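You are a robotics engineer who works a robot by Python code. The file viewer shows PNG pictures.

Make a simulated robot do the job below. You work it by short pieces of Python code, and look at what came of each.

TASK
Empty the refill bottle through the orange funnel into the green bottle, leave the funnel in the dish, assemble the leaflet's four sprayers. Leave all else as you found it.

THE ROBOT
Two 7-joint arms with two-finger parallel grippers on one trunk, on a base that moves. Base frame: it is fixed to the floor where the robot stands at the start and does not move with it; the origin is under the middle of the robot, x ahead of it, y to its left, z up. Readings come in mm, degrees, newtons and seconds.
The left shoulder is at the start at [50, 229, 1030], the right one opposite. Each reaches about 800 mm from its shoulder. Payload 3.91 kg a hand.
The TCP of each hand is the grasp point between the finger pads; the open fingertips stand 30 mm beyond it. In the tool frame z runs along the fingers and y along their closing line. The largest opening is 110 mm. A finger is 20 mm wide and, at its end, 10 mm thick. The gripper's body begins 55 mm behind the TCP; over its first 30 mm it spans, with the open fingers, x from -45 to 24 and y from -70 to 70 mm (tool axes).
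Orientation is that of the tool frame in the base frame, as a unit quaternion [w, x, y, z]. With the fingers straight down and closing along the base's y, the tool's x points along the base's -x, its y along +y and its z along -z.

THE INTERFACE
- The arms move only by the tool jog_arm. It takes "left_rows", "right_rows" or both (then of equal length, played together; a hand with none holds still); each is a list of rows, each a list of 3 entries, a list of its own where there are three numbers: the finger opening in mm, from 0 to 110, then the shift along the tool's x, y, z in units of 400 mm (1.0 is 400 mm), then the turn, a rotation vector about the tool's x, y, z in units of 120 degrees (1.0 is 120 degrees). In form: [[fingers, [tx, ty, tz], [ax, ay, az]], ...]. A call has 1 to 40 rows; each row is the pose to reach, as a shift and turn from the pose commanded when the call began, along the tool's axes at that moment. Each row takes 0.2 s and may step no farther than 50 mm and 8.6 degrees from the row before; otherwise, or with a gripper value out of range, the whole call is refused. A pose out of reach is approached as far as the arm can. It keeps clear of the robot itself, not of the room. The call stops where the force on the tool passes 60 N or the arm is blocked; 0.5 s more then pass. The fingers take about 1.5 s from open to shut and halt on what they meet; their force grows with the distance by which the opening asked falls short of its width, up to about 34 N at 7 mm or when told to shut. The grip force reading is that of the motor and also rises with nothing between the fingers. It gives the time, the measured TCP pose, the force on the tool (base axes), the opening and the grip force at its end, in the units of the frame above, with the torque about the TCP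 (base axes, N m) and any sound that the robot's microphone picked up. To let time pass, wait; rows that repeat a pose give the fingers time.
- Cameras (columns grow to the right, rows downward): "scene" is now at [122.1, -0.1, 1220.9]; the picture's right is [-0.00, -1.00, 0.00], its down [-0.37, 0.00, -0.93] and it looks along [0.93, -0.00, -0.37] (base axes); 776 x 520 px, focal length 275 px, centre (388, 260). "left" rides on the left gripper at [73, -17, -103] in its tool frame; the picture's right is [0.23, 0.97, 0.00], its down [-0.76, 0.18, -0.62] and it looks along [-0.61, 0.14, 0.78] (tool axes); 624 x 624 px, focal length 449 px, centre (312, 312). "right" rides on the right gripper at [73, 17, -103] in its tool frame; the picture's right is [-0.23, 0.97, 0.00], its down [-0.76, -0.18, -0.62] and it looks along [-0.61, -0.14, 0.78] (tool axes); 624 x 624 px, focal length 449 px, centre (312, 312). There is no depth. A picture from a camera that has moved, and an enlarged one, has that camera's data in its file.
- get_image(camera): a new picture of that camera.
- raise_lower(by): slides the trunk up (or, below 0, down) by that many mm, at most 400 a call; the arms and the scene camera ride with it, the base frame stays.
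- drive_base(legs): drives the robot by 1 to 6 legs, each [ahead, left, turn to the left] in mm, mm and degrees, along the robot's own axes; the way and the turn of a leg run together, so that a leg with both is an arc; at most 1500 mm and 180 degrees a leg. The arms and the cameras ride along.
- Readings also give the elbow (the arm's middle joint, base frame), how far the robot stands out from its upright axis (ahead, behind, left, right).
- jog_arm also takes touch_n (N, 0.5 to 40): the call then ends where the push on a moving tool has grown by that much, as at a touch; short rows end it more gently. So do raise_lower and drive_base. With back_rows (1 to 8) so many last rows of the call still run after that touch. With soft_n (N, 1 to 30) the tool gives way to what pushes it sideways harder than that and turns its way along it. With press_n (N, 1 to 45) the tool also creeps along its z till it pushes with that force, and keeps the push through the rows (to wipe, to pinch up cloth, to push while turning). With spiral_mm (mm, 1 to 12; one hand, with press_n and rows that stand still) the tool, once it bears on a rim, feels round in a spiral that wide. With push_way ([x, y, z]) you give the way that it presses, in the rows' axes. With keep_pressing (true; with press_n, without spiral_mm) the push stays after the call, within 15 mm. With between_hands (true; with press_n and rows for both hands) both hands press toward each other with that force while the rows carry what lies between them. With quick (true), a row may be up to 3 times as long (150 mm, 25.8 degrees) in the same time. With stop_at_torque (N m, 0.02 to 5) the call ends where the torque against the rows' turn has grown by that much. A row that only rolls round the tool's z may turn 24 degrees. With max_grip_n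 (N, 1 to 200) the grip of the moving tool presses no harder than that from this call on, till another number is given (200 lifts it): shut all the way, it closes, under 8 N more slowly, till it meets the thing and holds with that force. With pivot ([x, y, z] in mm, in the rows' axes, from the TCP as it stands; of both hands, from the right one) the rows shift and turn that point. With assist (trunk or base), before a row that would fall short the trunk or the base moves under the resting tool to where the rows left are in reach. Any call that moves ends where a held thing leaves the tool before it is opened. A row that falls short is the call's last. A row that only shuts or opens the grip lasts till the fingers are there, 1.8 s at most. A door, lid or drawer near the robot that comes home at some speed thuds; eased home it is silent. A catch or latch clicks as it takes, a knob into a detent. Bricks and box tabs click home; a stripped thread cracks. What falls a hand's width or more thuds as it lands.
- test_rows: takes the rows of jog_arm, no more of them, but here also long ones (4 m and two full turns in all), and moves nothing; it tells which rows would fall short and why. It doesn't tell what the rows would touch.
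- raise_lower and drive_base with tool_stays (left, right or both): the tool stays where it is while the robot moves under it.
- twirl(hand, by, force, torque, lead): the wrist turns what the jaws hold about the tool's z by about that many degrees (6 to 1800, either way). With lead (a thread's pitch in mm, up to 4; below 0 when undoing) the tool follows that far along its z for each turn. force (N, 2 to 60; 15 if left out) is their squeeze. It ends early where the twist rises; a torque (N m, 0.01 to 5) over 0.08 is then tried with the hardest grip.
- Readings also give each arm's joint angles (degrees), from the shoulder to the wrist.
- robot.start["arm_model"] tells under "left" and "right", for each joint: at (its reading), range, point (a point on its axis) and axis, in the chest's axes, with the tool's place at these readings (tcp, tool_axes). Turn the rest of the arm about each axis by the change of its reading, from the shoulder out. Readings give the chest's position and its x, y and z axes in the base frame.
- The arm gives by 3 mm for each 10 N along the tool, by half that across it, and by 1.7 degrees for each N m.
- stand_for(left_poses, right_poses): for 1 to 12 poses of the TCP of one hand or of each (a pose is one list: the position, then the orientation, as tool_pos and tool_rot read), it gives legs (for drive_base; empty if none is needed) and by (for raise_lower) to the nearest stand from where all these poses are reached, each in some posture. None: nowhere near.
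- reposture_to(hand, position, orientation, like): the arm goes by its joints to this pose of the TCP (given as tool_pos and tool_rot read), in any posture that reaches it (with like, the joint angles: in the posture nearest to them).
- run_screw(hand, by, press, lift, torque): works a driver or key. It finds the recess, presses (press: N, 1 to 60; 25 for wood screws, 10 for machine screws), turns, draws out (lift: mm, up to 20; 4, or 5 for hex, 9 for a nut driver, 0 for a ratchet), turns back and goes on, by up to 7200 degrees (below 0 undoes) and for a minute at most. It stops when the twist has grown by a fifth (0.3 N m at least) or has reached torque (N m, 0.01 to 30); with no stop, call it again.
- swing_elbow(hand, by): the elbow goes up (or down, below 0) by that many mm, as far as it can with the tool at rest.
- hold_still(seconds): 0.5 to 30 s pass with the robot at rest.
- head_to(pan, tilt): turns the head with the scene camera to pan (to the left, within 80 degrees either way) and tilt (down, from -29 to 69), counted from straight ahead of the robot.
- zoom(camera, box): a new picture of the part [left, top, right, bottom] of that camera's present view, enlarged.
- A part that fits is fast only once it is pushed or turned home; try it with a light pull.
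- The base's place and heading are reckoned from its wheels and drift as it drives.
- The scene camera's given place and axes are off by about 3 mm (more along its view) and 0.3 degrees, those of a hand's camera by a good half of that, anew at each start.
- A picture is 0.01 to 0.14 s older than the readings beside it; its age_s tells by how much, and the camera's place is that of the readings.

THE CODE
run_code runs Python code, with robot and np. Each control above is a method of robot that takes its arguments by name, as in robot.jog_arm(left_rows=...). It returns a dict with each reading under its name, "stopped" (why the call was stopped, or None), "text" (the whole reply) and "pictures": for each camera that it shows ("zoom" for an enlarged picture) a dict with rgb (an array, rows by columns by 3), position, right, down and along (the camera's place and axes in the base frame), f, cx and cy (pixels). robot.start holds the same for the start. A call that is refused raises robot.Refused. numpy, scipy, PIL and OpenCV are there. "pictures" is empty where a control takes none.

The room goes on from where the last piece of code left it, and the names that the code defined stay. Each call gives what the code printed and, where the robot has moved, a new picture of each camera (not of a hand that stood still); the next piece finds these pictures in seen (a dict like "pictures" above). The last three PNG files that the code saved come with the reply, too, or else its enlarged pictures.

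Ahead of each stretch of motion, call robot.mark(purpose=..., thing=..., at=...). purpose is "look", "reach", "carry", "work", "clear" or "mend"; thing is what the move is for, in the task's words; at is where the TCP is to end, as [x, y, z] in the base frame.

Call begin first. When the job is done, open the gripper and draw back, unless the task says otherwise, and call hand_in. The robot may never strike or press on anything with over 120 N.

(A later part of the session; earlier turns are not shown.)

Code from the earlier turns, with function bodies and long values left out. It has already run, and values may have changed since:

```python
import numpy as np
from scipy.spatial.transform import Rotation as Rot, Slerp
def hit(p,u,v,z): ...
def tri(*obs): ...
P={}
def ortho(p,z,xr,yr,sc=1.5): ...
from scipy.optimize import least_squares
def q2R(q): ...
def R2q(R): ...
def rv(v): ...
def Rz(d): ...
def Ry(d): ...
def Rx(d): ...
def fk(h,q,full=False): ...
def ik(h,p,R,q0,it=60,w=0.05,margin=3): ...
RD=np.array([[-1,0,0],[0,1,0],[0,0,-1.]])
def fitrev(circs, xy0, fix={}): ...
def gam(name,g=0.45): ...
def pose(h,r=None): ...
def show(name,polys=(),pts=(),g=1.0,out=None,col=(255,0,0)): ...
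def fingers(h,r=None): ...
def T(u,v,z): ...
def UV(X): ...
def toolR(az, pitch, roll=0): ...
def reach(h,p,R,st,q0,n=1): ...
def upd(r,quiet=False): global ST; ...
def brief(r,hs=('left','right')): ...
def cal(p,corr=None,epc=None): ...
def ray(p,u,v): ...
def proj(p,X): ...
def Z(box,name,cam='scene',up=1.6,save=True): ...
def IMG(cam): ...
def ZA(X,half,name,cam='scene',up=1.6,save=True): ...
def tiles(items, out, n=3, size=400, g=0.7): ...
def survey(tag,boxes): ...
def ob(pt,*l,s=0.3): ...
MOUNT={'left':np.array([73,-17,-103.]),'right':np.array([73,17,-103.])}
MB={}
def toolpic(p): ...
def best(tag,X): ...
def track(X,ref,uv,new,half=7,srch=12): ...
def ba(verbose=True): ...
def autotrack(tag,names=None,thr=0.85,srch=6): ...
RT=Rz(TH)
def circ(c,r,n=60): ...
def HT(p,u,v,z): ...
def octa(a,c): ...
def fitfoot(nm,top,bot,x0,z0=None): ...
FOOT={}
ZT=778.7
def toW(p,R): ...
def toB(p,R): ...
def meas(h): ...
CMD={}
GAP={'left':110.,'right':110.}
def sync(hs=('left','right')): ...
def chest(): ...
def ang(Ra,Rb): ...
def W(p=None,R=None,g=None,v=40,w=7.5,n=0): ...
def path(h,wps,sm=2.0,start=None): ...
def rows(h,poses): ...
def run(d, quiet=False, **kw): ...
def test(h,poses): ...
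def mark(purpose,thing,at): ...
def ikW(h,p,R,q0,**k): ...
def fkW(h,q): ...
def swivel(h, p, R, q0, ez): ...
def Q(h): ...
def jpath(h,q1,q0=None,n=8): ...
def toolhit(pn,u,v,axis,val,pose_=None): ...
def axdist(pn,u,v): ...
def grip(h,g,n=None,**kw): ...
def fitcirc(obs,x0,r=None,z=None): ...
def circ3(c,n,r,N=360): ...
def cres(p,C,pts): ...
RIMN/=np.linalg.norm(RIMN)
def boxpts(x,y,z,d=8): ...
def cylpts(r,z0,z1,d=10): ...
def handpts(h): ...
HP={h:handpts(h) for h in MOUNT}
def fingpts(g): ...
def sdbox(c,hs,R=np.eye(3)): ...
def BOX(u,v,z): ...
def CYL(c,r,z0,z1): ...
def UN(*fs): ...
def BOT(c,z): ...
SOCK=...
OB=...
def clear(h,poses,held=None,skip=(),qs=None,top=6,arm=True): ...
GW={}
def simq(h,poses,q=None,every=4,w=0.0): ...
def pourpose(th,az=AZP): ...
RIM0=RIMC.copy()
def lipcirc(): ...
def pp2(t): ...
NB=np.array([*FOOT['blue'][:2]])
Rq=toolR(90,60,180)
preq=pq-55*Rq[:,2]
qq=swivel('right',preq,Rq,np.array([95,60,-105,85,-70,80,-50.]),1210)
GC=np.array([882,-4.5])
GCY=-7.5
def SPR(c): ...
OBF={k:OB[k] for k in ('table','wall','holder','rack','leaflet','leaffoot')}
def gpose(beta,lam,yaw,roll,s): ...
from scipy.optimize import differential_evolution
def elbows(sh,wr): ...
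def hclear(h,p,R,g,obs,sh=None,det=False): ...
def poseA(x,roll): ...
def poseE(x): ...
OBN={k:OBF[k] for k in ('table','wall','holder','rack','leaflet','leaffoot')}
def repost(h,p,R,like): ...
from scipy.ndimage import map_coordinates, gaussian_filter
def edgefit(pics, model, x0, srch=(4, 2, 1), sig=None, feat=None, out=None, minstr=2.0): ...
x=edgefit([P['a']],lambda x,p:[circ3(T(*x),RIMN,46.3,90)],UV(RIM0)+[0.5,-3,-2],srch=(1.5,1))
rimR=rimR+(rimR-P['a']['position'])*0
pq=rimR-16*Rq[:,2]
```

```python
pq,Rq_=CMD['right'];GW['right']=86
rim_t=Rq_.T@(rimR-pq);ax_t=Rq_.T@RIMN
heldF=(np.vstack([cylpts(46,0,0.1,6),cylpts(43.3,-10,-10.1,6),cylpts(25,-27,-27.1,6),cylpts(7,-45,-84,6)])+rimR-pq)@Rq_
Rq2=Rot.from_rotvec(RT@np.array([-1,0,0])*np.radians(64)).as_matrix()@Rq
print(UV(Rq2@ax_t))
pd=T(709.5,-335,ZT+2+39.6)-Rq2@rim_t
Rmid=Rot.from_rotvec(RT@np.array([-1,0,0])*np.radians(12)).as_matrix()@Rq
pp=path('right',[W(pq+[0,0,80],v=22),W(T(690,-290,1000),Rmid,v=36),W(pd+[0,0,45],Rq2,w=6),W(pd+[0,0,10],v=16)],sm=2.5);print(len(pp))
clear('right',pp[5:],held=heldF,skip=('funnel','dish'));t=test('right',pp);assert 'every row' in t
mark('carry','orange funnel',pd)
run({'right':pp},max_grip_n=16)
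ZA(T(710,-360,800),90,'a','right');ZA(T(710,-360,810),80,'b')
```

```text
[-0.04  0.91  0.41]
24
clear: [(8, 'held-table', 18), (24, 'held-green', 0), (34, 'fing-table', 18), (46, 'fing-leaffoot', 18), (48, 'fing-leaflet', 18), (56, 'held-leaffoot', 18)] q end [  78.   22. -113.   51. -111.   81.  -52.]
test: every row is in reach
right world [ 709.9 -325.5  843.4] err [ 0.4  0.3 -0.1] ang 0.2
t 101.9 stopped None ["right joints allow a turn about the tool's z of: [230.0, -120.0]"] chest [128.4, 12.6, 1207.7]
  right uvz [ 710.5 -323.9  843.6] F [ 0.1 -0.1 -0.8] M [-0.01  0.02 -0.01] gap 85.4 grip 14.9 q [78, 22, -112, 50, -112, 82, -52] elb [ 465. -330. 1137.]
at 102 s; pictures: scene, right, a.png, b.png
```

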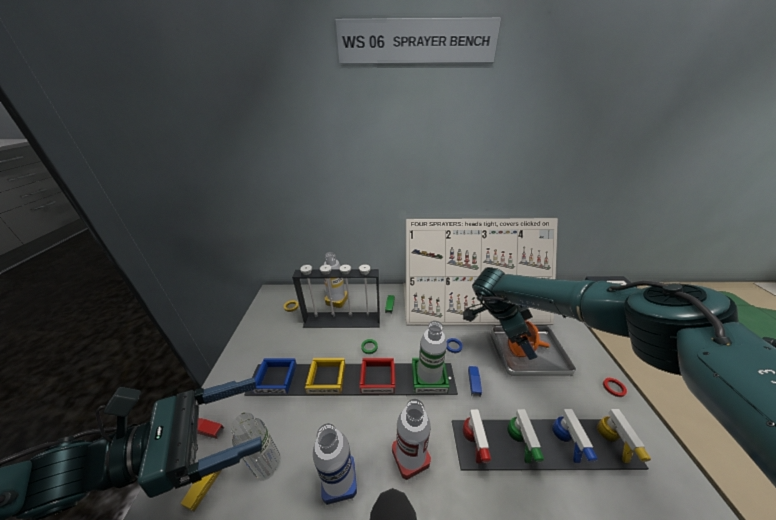

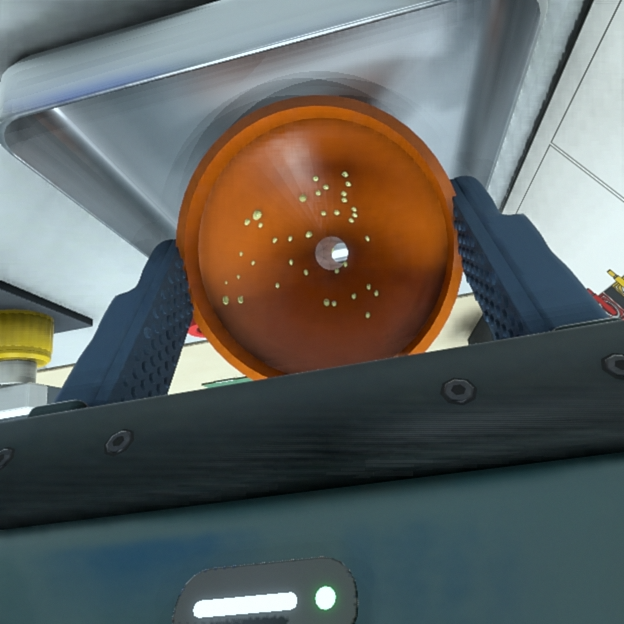

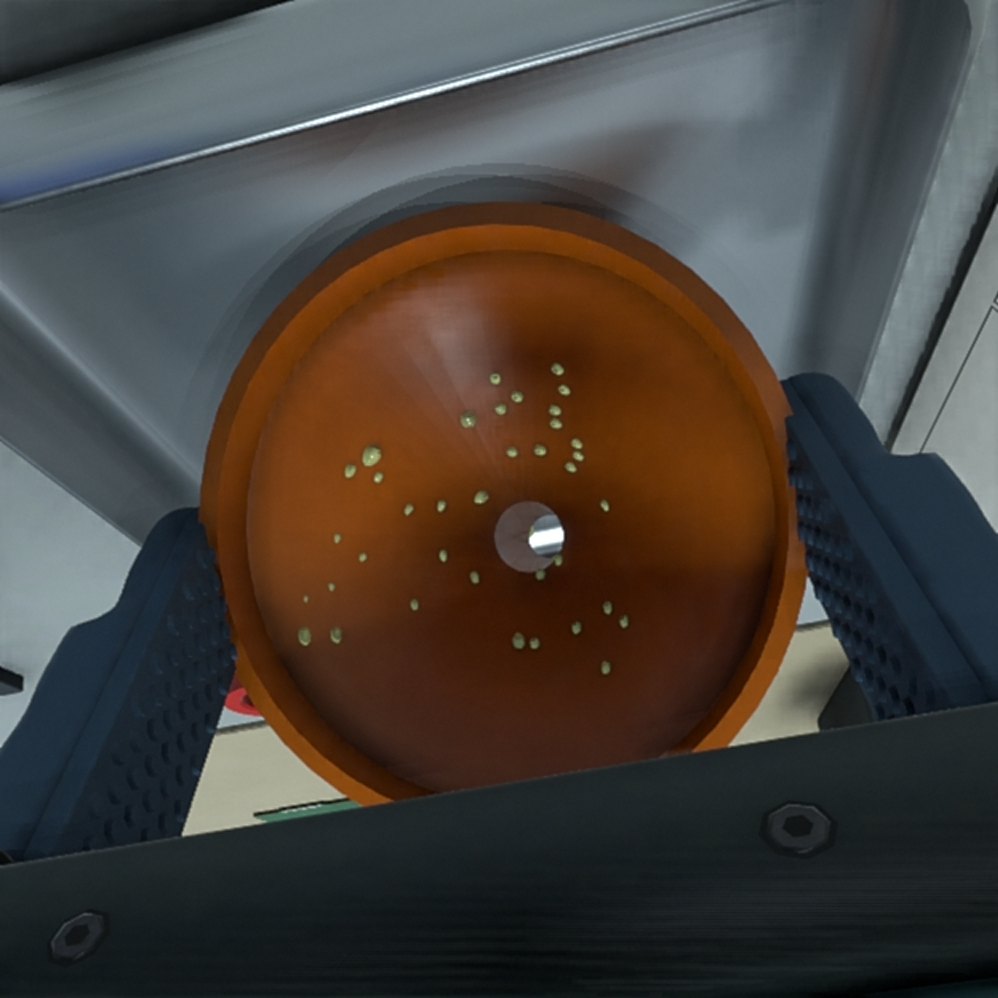

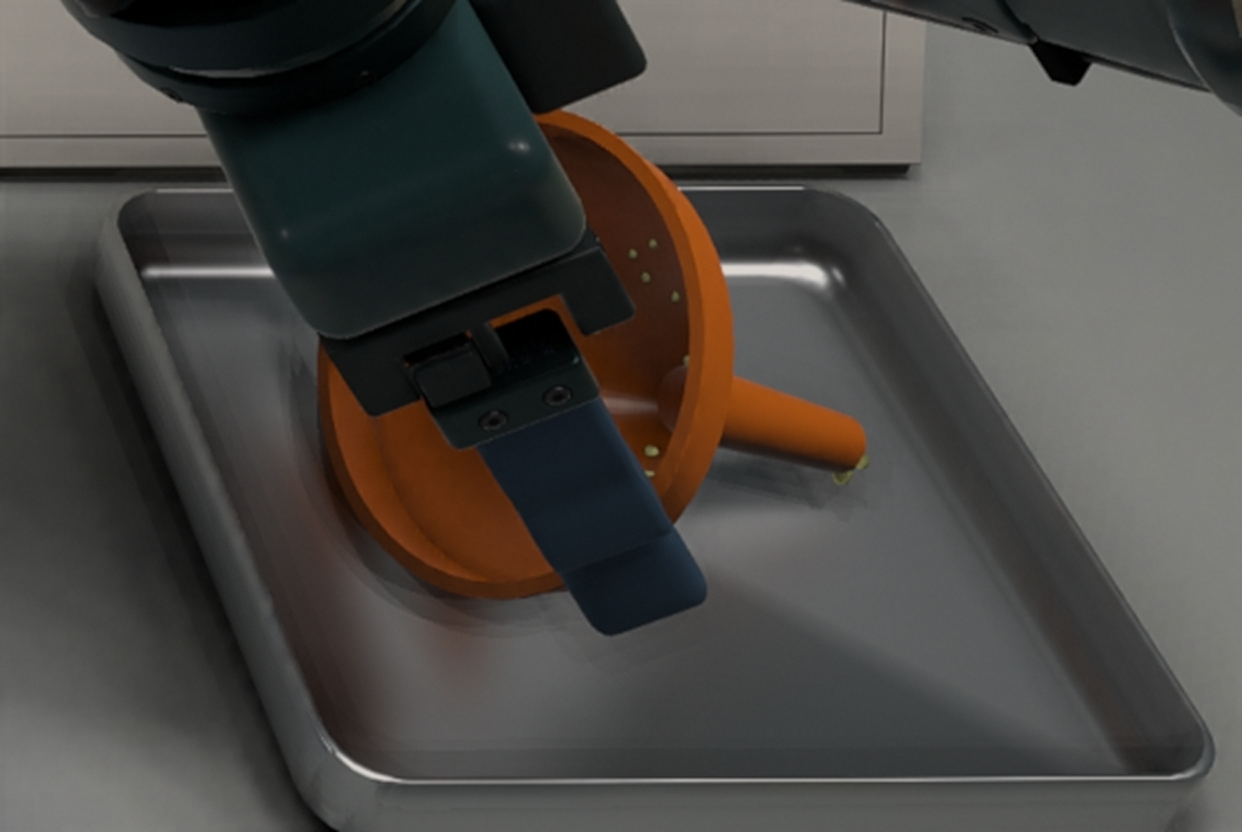

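```python
mark('carry','orange funnel',pd)
r=run({'right':path('right',[W(pd+[0,0,-5],v=3)],sm=1)},touch_n=2.5)
assert r['stopped']
mark('clear','orange funnel',CMD['right'][0])
grip('right',103);GW['right']=0
def TD(psi,tilt=0,taz=0):
    # fingers down, camera toward azimuth psi; leaning so the fingers point toward azimuth taz by tilt
    k=RT@Rz(taz)@np.array([0,-1.,0])
    return rv(k*np.radians(tilt))@toolR(psi+180,90,0)
p,R=CMD['right']
prr=path('right',[W(p-60*R[:,2]+[0,0,10],v=20),W(T(620,-270,1000),TD(100,-8,90),g=80),W(T(520,-200,1040),TD(125),g=56)],sm=3)
print(len(prr));clear('right',prr[2:],skip=('funnel',));test('right',prr)
OB['funnel']=CYL((709,-355),60,ZT,870)
ZB=ZT+177
pl=path('left',[W(T(500,225,1020),toolR(-66,35,180),g=70),W(T(*NB,ZB+62)+T(12,20,10),TD(-70,5,-70),g=54),W(T(*NB,ZB+55),TD(-70),v=20)],sm=3)
print(len(pl));clear('left',pl);simq('left',pl);test('left',pl)
```

```text
right world [ 709.2 -325.7  842.3] err [-0.3  0.1 13.9] ang 0.3
t 103.0 stopped stopped in row 3 (right hand): the force on the tool changed by as much as was asked; the commanded pose now lies on the row's line, as far along as the tool got ["right joints allow a turn about the tool's z of: [230.0, -120.0]", "stopped in row 3 (right hand): the force on the tool changed by as much as was asked; the commanded pose now lies on the row's line, as far along as the tool got"] chest [128.3, 12.7, 1207.6]
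  right uvz [ 709.6 -324.9  842.1] F [ 0.3  0.1 -0.9] M [0.04 0.01 0.01] gap 85.4 grip 15.5 q [77, 22, -112, 50, -112, 81, -52] elb [ 464. -329. 1136.]
right world [ 709.3 -325.8  842.1] err [ 0.1 -0.2 -0.2] ang 0.0
t 103.6 stopped None ["right joints allow a turn about the tool's z of: [230.0, -120.0]"] chest [128.4, 12.6, 1207.7]
  right uvz [ 709.7 -325.2  841.9] F [ 0.6  0.4 -0.8] M [ 0.01 -0.04 -0.01] gap 103.3 grip 0.1 q [77, 22, -112, 50, -112, 81, -52] elb [ 464. -329. 1136.]
14
clear: [(38, 'fing-dish', 0), (54, 'fing-leaflet', 0), (58, 'fing-table', 0), (60, 'fing-leaffoot', 0), (60, 'hand-green', 3), (89, 'hand-leaflet', 0)] q end [ 97.  53. -94. 119. -86.  90. -59.]
test: every row is in reach
15
clear: [(20, 'fing-refill', 0), (28, 'fing-blue', 14), (36, 'hand-refill', 0), (110, 'hand-blue', 14), (113, 'fing-red', 14), (120, 'hand-ycov', 0)] q end [ 90.  35. -91. 131. -91.  89.  26.]
0 [464. 231. 951.] [  60.   87. -109.  118.   23.   36. -152.] elb [ 207.  537. 1185.] e 0 0
4 [ 493.  221. 1011.] [ 71.  90. -92. 129. -56.  29. -58.] elb [ 197.  538. 1201.] e 0 0
8 [ 471.  160. 1024.] [ 83.  69. -86. 138. -94.  63.  -0.] elb [ 307.  511. 1193.] e 0 0
12 [ 442.   98. 1018.] [ 90.  39. -90. 132. -91.  88.  23.] elb [ 434.  407. 1207.] e 0 0
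14 [ 436.   89. 1011.] [ 90.  35. -91. 131. -91.  89.  26.] elb [ 446.  389. 1206.] e 0 0
test: every row is in reach
at 104 s; pictures: scene, right
```

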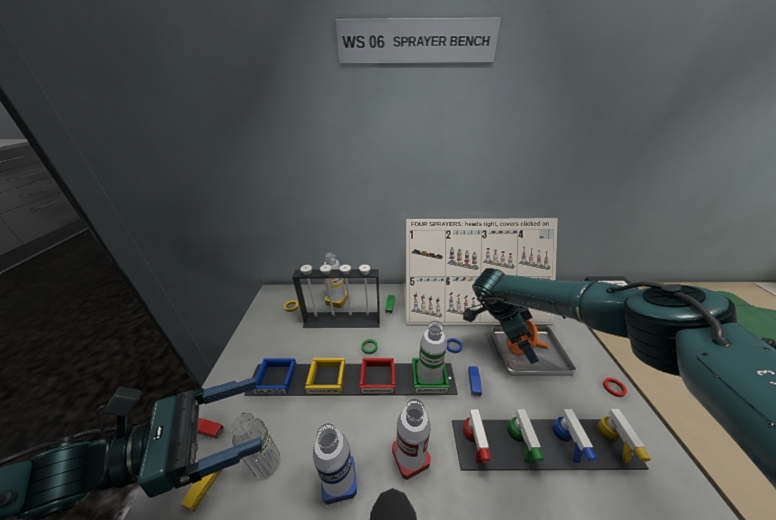

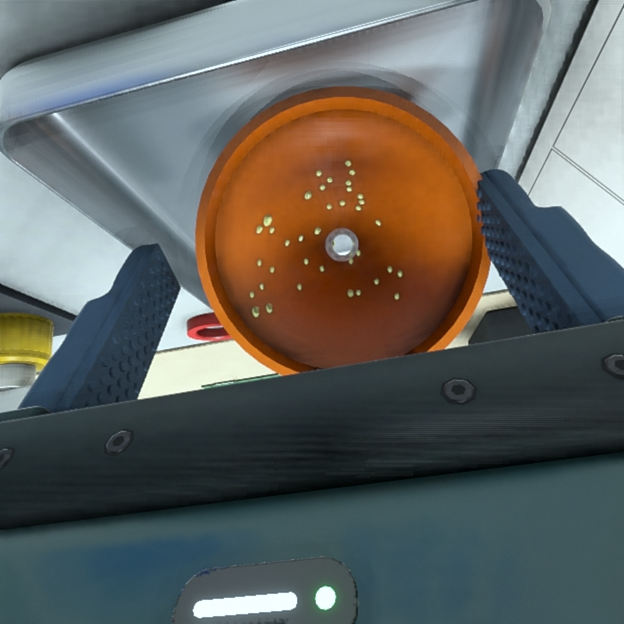

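```python
p,R=CMD['right']
prr=path('right',[W(p-18*R[:,2],g=110,v=7),W(p-65*R[:,2]+[0,0,10],g=110,v=20),W(T(620,-270,1000),TD(100,-8,90),g=90),W(T(530,-215,1045),TD(125),g=56)],sm=2.5)
mark('reach','blue bottle',pl[-1][0])
run({'right':prr,'left':pl})
ZA(T(710,-360,810),80,'b')
ZA(T(*NB,880),70,'a','left')
def bottlemodel(x,z0,top=True):
    c=T(x[0],x[1],0);return [circ(c+[0,0,z0+177],14),circ(c+[0,0,z0+147],21)]
def footpoly(u,v,yaw,z):
    O=octa(28.6,5.7)@Rz(yaw)[:2,:2].T+[u,v];O=np.vstack([O,O[:1]]);return np.c_[O,np.full(9,z)]@RT.T
show('a',bottlemodel(NB,ZT)+[footpoly(*FOOT['blue'][:3],ZT+21.6)],g=0.8)
```

```text
right world [ 529.4 -215.  1043.6] err [-0.6 -0.  -1.4] ang 0.4
left world [ 437.    89.2 1012.3] err [0.6 0.4 1.6] ang 0.4
t 108.3 stopped None ["left joints allow a turn about the tool's z of: [190.0, -140.0]", "right joints allow a turn about the tool's z of: [230.0, -110.0]"] chest [130.5, 13.6, 1209.6]
  right uvz [ 528.7 -214.4 1044.2] F [-0.4  0.3  0.4] M [-0.   -0.02  0.  ] gap 61.0 grip 0.0 q [96, 55, -92, 118, -86, 91, -62] elb [ 375. -474. 1230.]
  left uvz [ 437.2   89.3 1012.5] F [ 0.6  0.1 -0.1] M [-0.02 -0.01 -0.01] gap 54.9 grip 0.1 q [88, 35, -90, 131, -92, 90, 26] elb [ 444.  390. 1203.]
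at 108 s; pictures: scene, right, left, b.png, a.png
```

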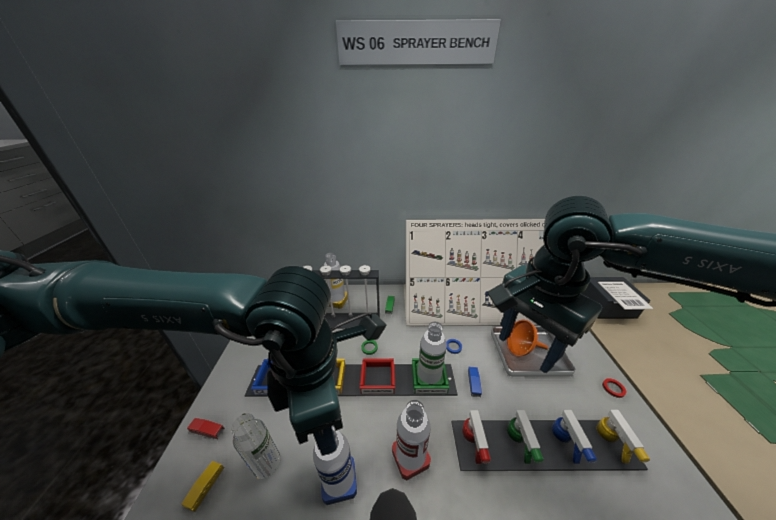

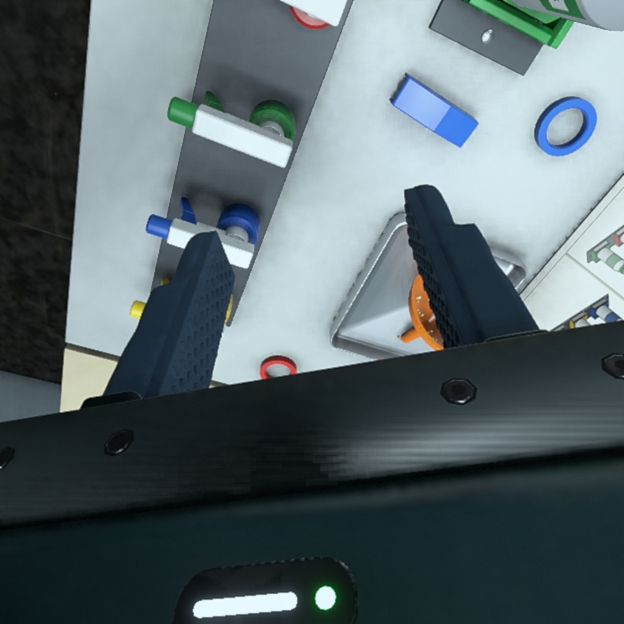

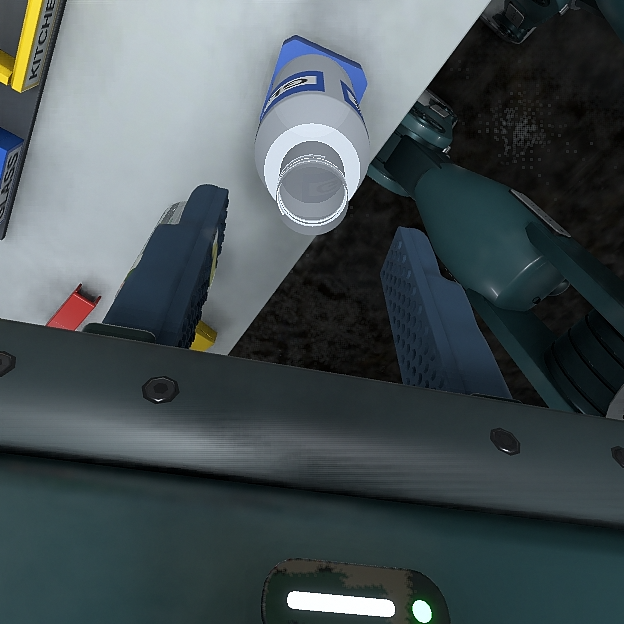

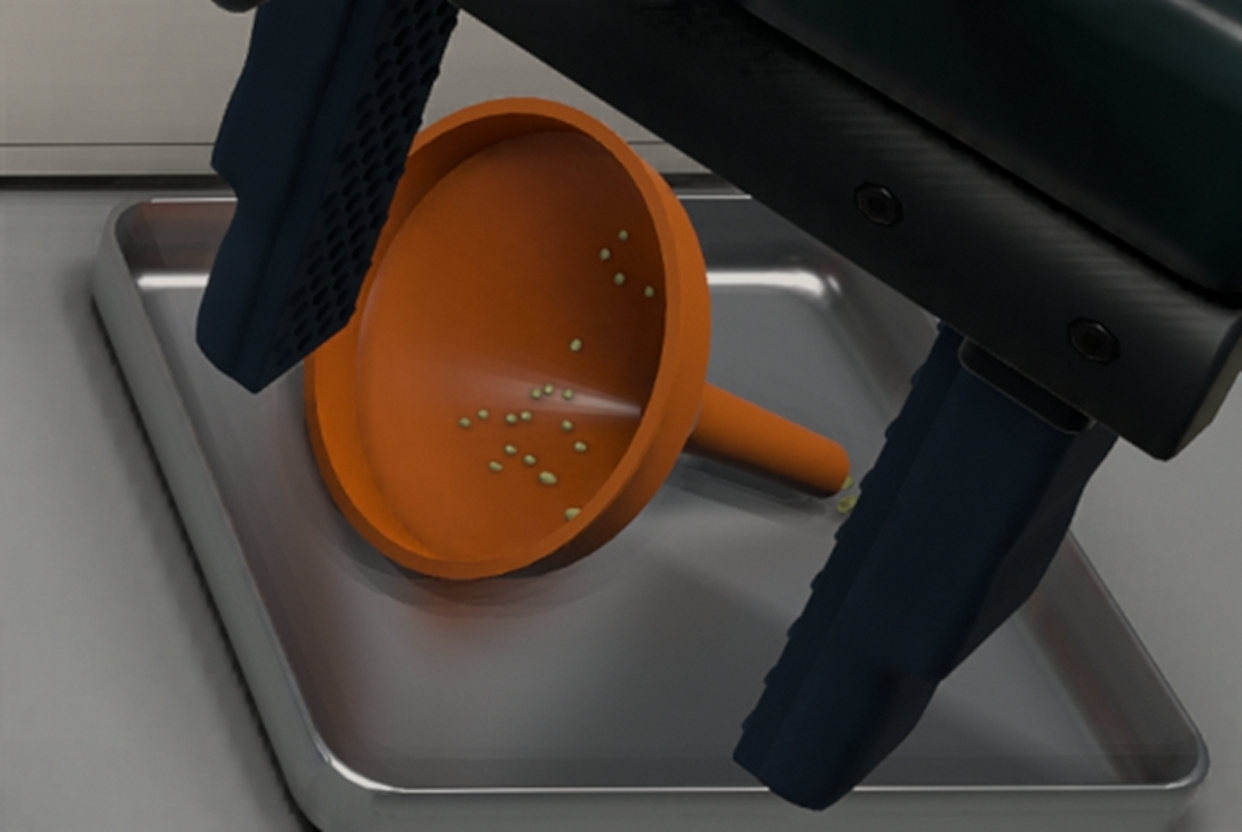

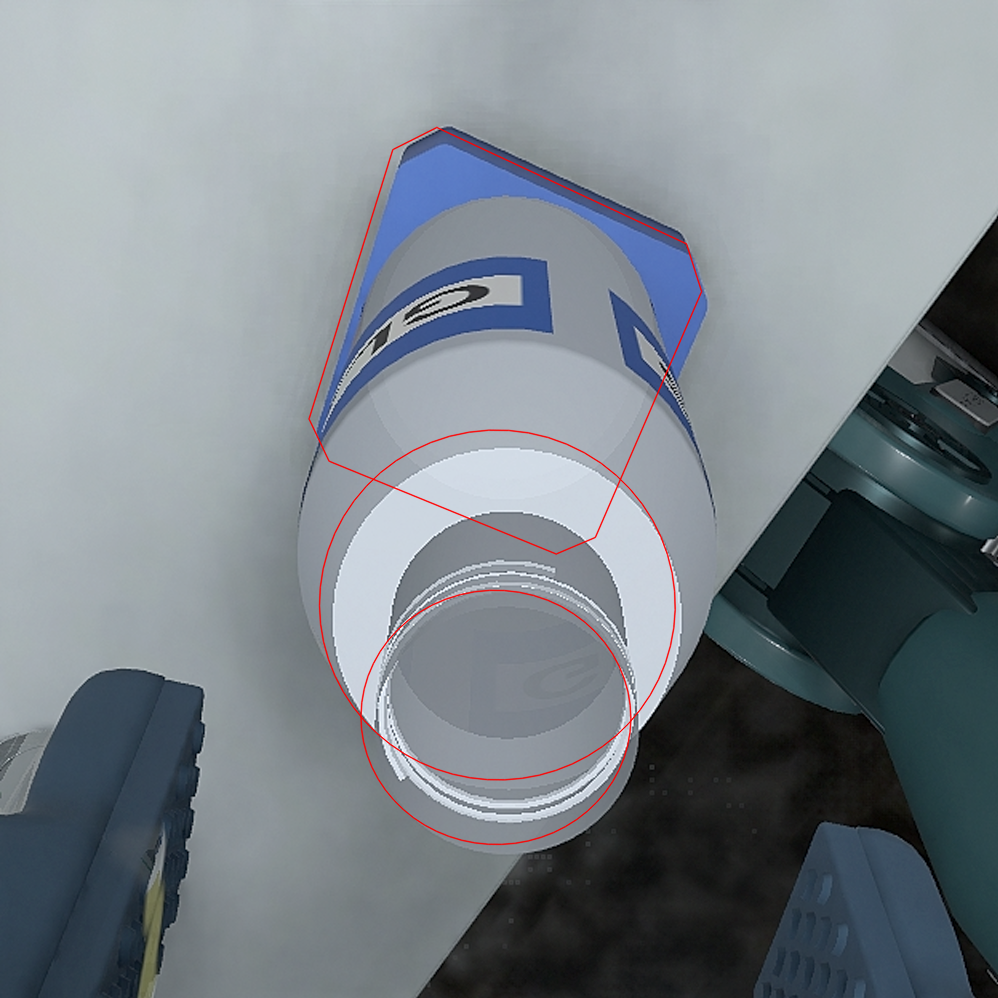

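```python
def dense(L,d=2.5):
    out=[L[0]]
    for a,b in zip(L[:-1],L[1:]):
        n=max(1,int(round(np.linalg.norm(b-a)/d)));out+=[a+(b-a)*(k+1)/n for k in range(n)]
    return np.array(out)
def shmodel(x,p): return [circ(T(*x[:3]),21,72)]
def fitneck(nm,x0,out=None,srch=(3,1.5,0.8)):
    return edgefit([P[nm]],shmodel,x0,srch=srch,out=[out],minstr=3)
xs=fitneck('a',[*NB,ZT+147],'a1')
fy=[HT('a',u,v,ZT+21.6)[:2] for u,v in ((445,143),(686,250),(403,168),(362,280))];print(fy,np.degrees(np.arctan2(*(fy[0]-fy[1])[::-1])),np.degrees(np.arctan2(*(fy[3]-fy[2])[::-1])))
```

```text
fit [433.99  90.27 923.36] n 70 inl 0.86
[array([462.08,  66.31]), array([418.96,  57.06]), array([466.06,  73.23]), array([463.32,  91.67])] 12.114432803571525 98.45195496150204
at 108 s; pictures: a1.png
```

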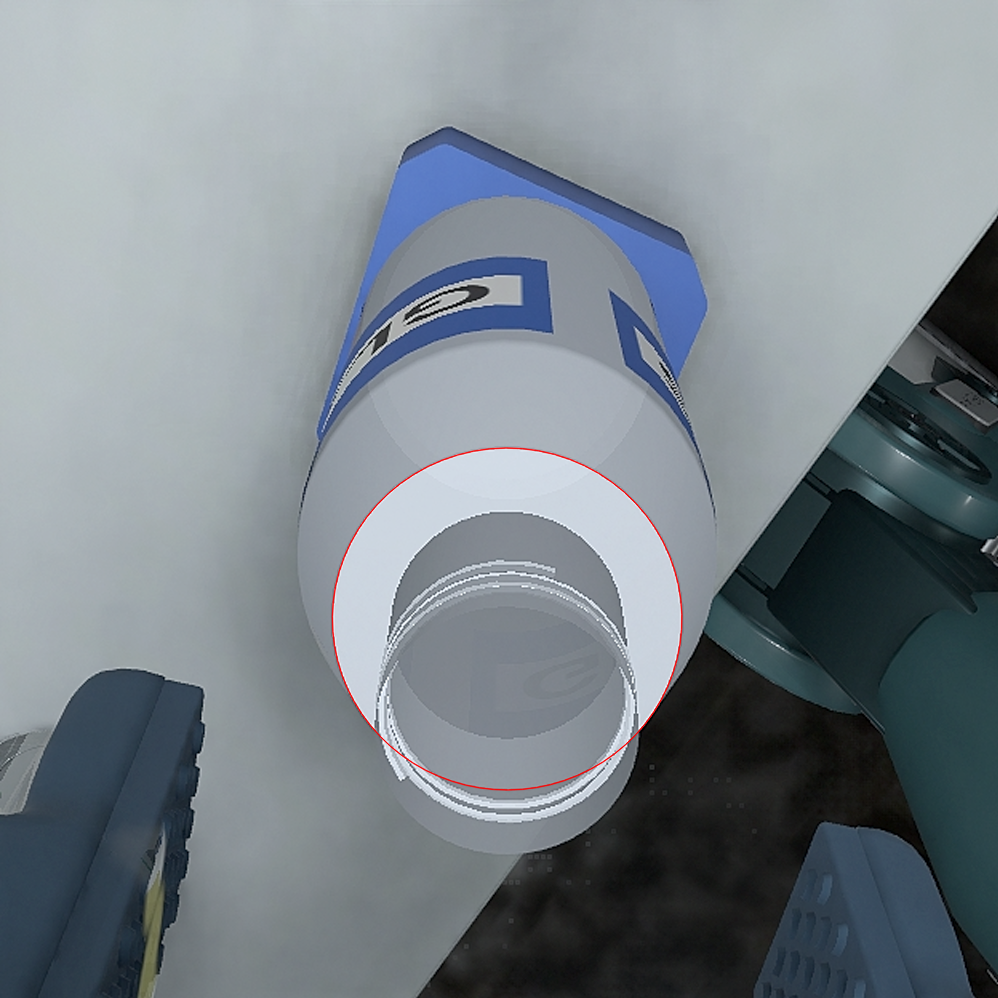

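```python
def anchor(p):
    h=p['cam']
    if h=='scene': return p
    pb_,Rb_=toB(*CMD[h]);B=Rb_@MB[h];p.update(position=pb_+Rb_@MOUNT[h],right=B[:,0],down=B[:,1],along=B[:,2]);return p
_Z=Z;_IMG=IMG
def Z(*a,**k): return anchor(_Z(*a,**k))
def IMG(c): return anchor(_IMG(c))
anchor(P['a']);xs=fitneck('a',xs)
R=TD(-70);pg=T(xs[0],xs[1],ZT+147+4+30)
mark('reach','blue bottle',pg)
run({'left':path('left',[W(pg+[0,0,35],R,v=16),W(pg,g=46,v=16)])})
r=grip('left',0,25)
assert 24<r['left_finger_gap']<31
ZA(T(*NB,860),70,'a','left')
pg,Rg=CMD['left']
xs2=fitneck('a',xs,'a1');print('neck in tool',Rg.T@(T(*xs2)-pg))
heldB=(np.vstack([cylpts(38,0,22,8),cylpts(27,22,135,8)])+T(xs2[0],xs2[1],ZT)-pg)@Rg
Rs=Rz(-11.3)@Rg
foot_t=Rg.T@(T(xs2[0],xs2[1],ZT)-pg)
ps=T(SOCK['blue'][0]-2.5,SOCK['blue'][1],783)-Rs@foot_t
pl=path('left',[W(pg+T(8,0,55),v=22),W(T(575,140,1030),Rz(-6)@Rg,v=34),W(ps+T(-6,-12,62),Rs,v=34),W(ps+[0,0,36],v=14)],sm=2.5)
GW['left']=28;clear('left',pl[3:],held=heldB,skip=('blue',));test('left',pl)
```

```text
fit [434.57  90.17 922.39] n 71 inl 0.87
left world [434.   90.3 960.4] err [-0.6  0.1  0.7] ang 0.2
t 109.9 stopped None ["left joints allow a turn about the tool's z of: [200.0, -150.0]"] chest [128.0, 13.7, 1211.6]
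  left uvz [433.1  90.9 961. ] F [-0.6  0.6 -0.6] M [-0.   -0.02 -0.01] gap 46.4 grip 0.0 q [83, 35, -96, 130, -101, 86, 26] elb [ 443.  388. 1178.]
left world [433.8  90.3 960.3] err [-0.6  0.1  0.4] ang 0.2
t 111.3 stopped None ["left joints allow a turn about the tool's z of: [200.0, -150.0]"] chest [127.9, 13.7, 1211.6]
  left uvz [432.9  90.9 960.9] F [-0.4 -0.6 -0.2] M [-0.01  0.01  0.  ] gap 26.7 grip 20.8 q [83, 35, -96, 130, -101, 86, 26] elb [ 443.  388. 1178.]
fit [433.93  90.51 922.45] n 52 inl 0.92
neck in tool [-0.33  0.24 37.58]
clear: [(11, 'held-holder', 11), (40, 'held-table', 11), (58, 'held-refill', 2), (68, 'held-red', 0), (92, 'held-rcov', 11), (106, 'fing-refill', 0)] q end [ 88.  50. -91.  92. -92.  88. -39.]
test: every row is in reach
at 111 s; pictures: scene, right, left, a.png, a1.png
```

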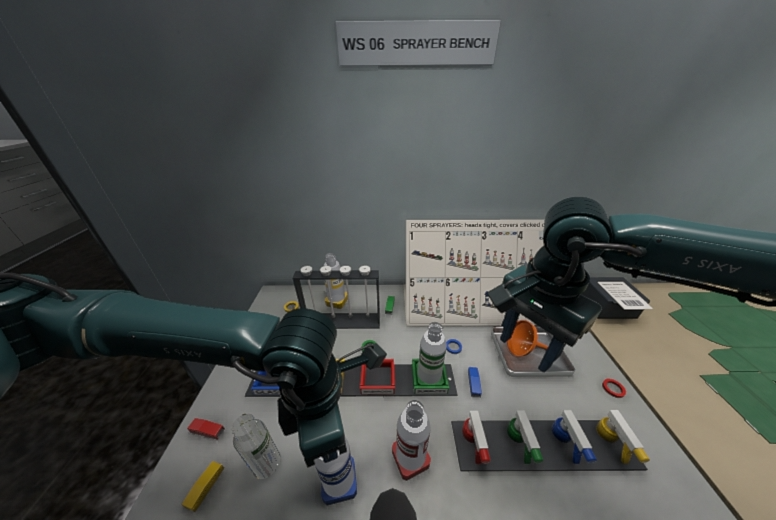

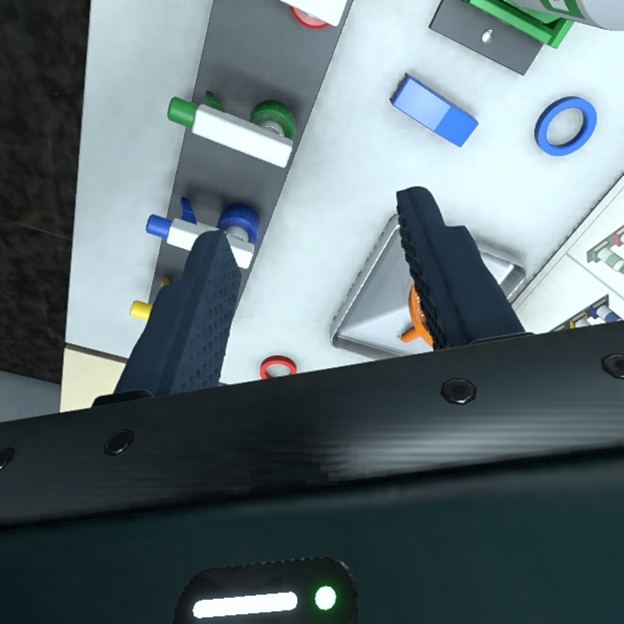

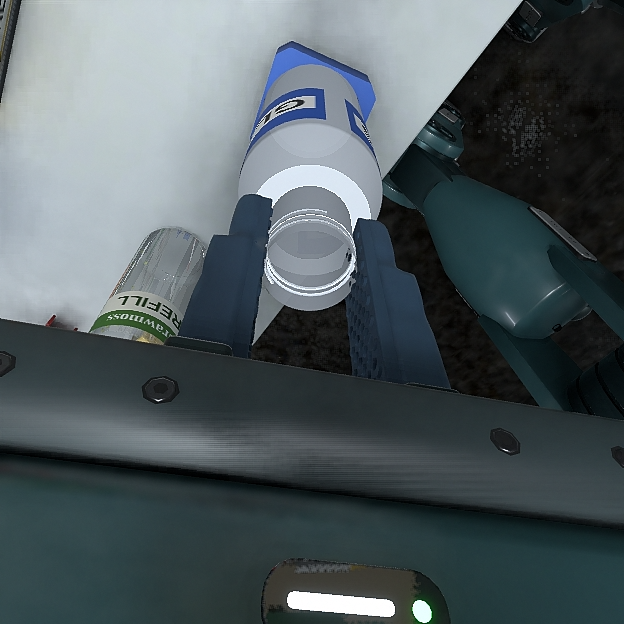

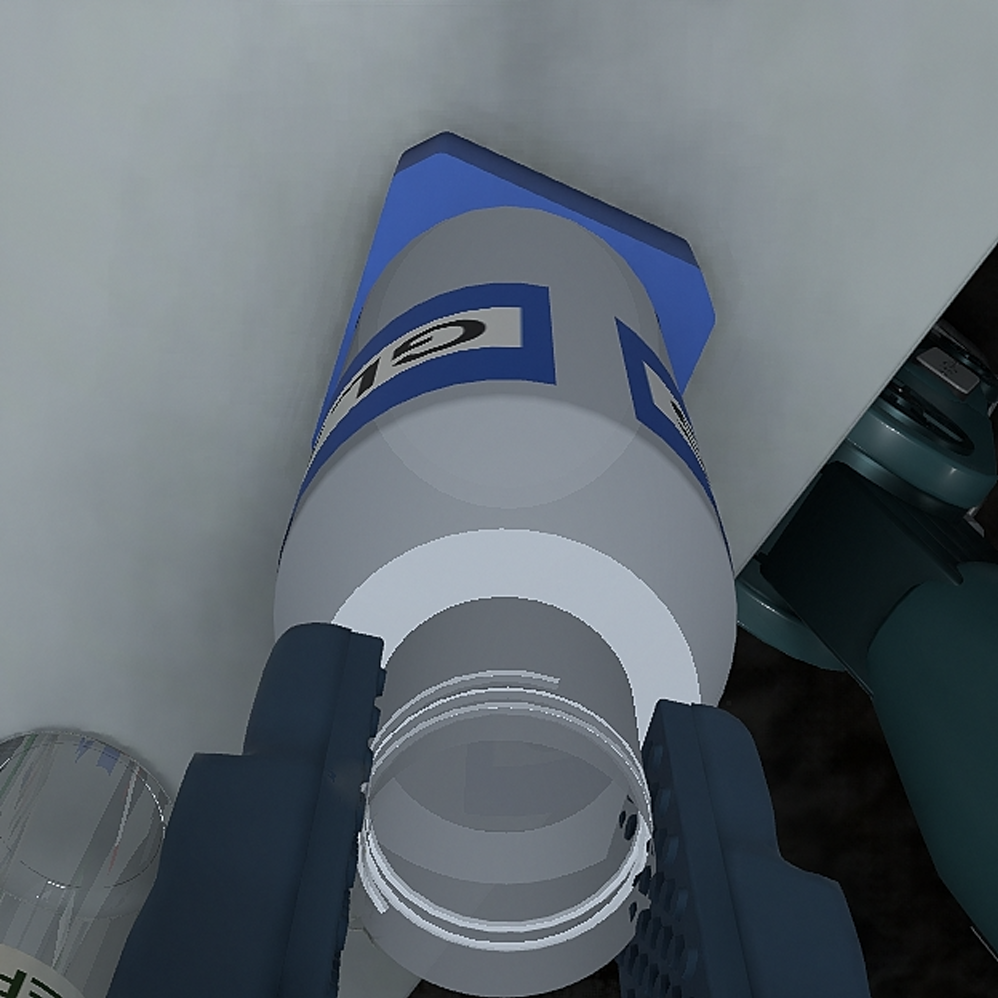

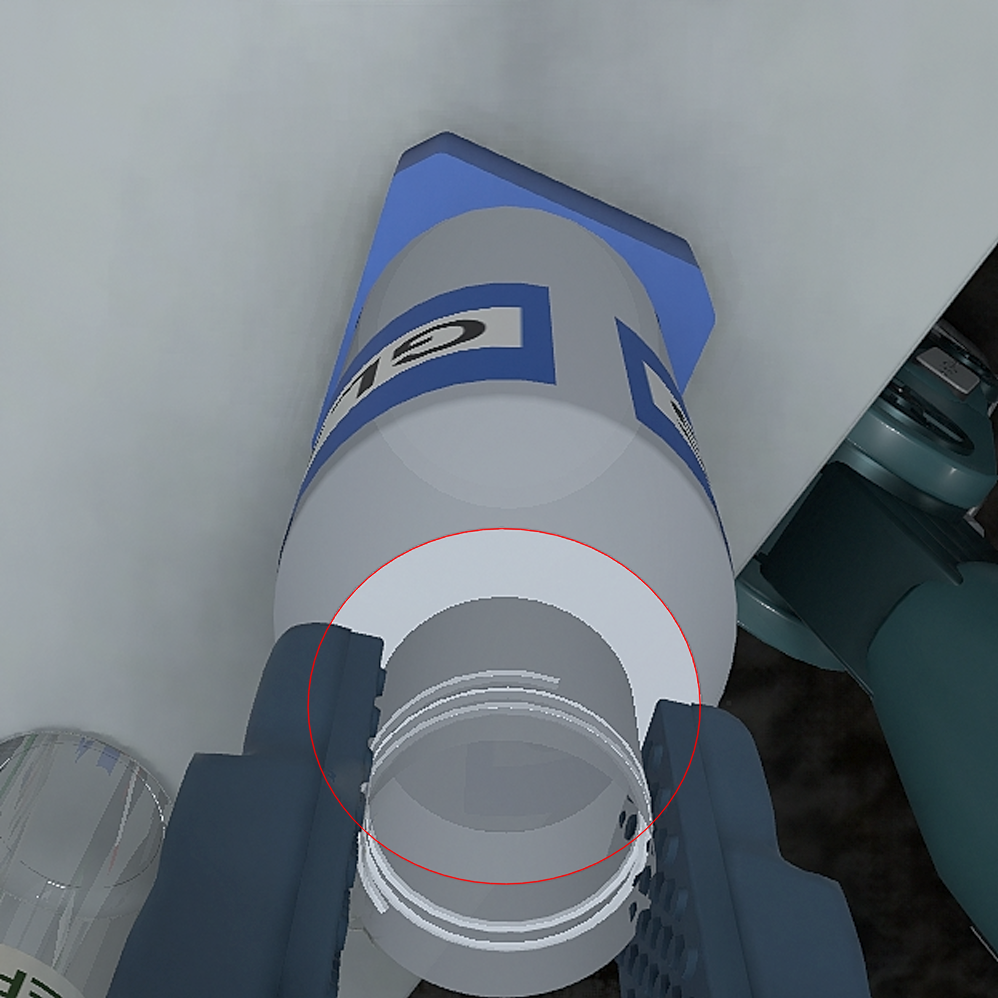

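```python
NR=FOOT['red'][:2].copy()
pr_=[(*CMD['right'],GAP['right'])]*7+path('right',[W(T(*NR,ZB+55)+T(8,-25,12),TD(135),v=32),W(T(*NR,ZB+55),v=16)])
mark('carry','blue bottle',pl[-1][0])
run({'left':pl,'right':pr_})
def sockpoly(c,z=808.3,du=36,dv=38): return np.array([T(c[0]+a*du,c[1]+b*dv,z) for a,b in ((1,1),(1,-1),(-1,-1),(-1,1),(1,1))])
ZA(T(*SOCK['blue'],820),70,'a','left');ZA(T(*SOCK['blue'],820),55,'b');ZA(T(*NR,880),70,'c','right')
for n in 'ab': show(n,[sockpoly(SOCK['blue'])],g=0.7)
xr=fitneck('c',[*NR,ZT+145],'c')
```

```text
left world [632.7 266.3 999.9] err [ 1.   1.1 -0.4] ang 0.1
right world [ 473.   -39.2 1009.7] err [ 0.7  1.  -1. ] ang 0.5
t 114.8 stopped None ["left joints allow a turn about the tool's z of: [130.0, -210.0]", "right joints allow a turn about the tool's z of: [210.0, -130.0]"] chest [128.8, 13.1, 1205.4]
  left uvz [ 632.4  267.  1000.5] F [-0.6  0.7 -0.6] M [0.02 0.01 0.03] gap 26.7 grip 20.5 q [89, 50, -91, 92, -91, 88, -39] elb [ 394.  452. 1199.]
  right uvz [ 472.8  -38.7 1010.4] F [-0.8 -1.   1.1] M [0.   0.   0.01] gap 56.2 grip 0.1 q [93, 24, -94, 118, -89, 86, -41] elb [ 472. -336. 1220.]
fit [473.19 -40.86 924.89] n 68 inl 0.93
at 115 s; pictures: scene, right, left, a.png, b.png, c.png
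```

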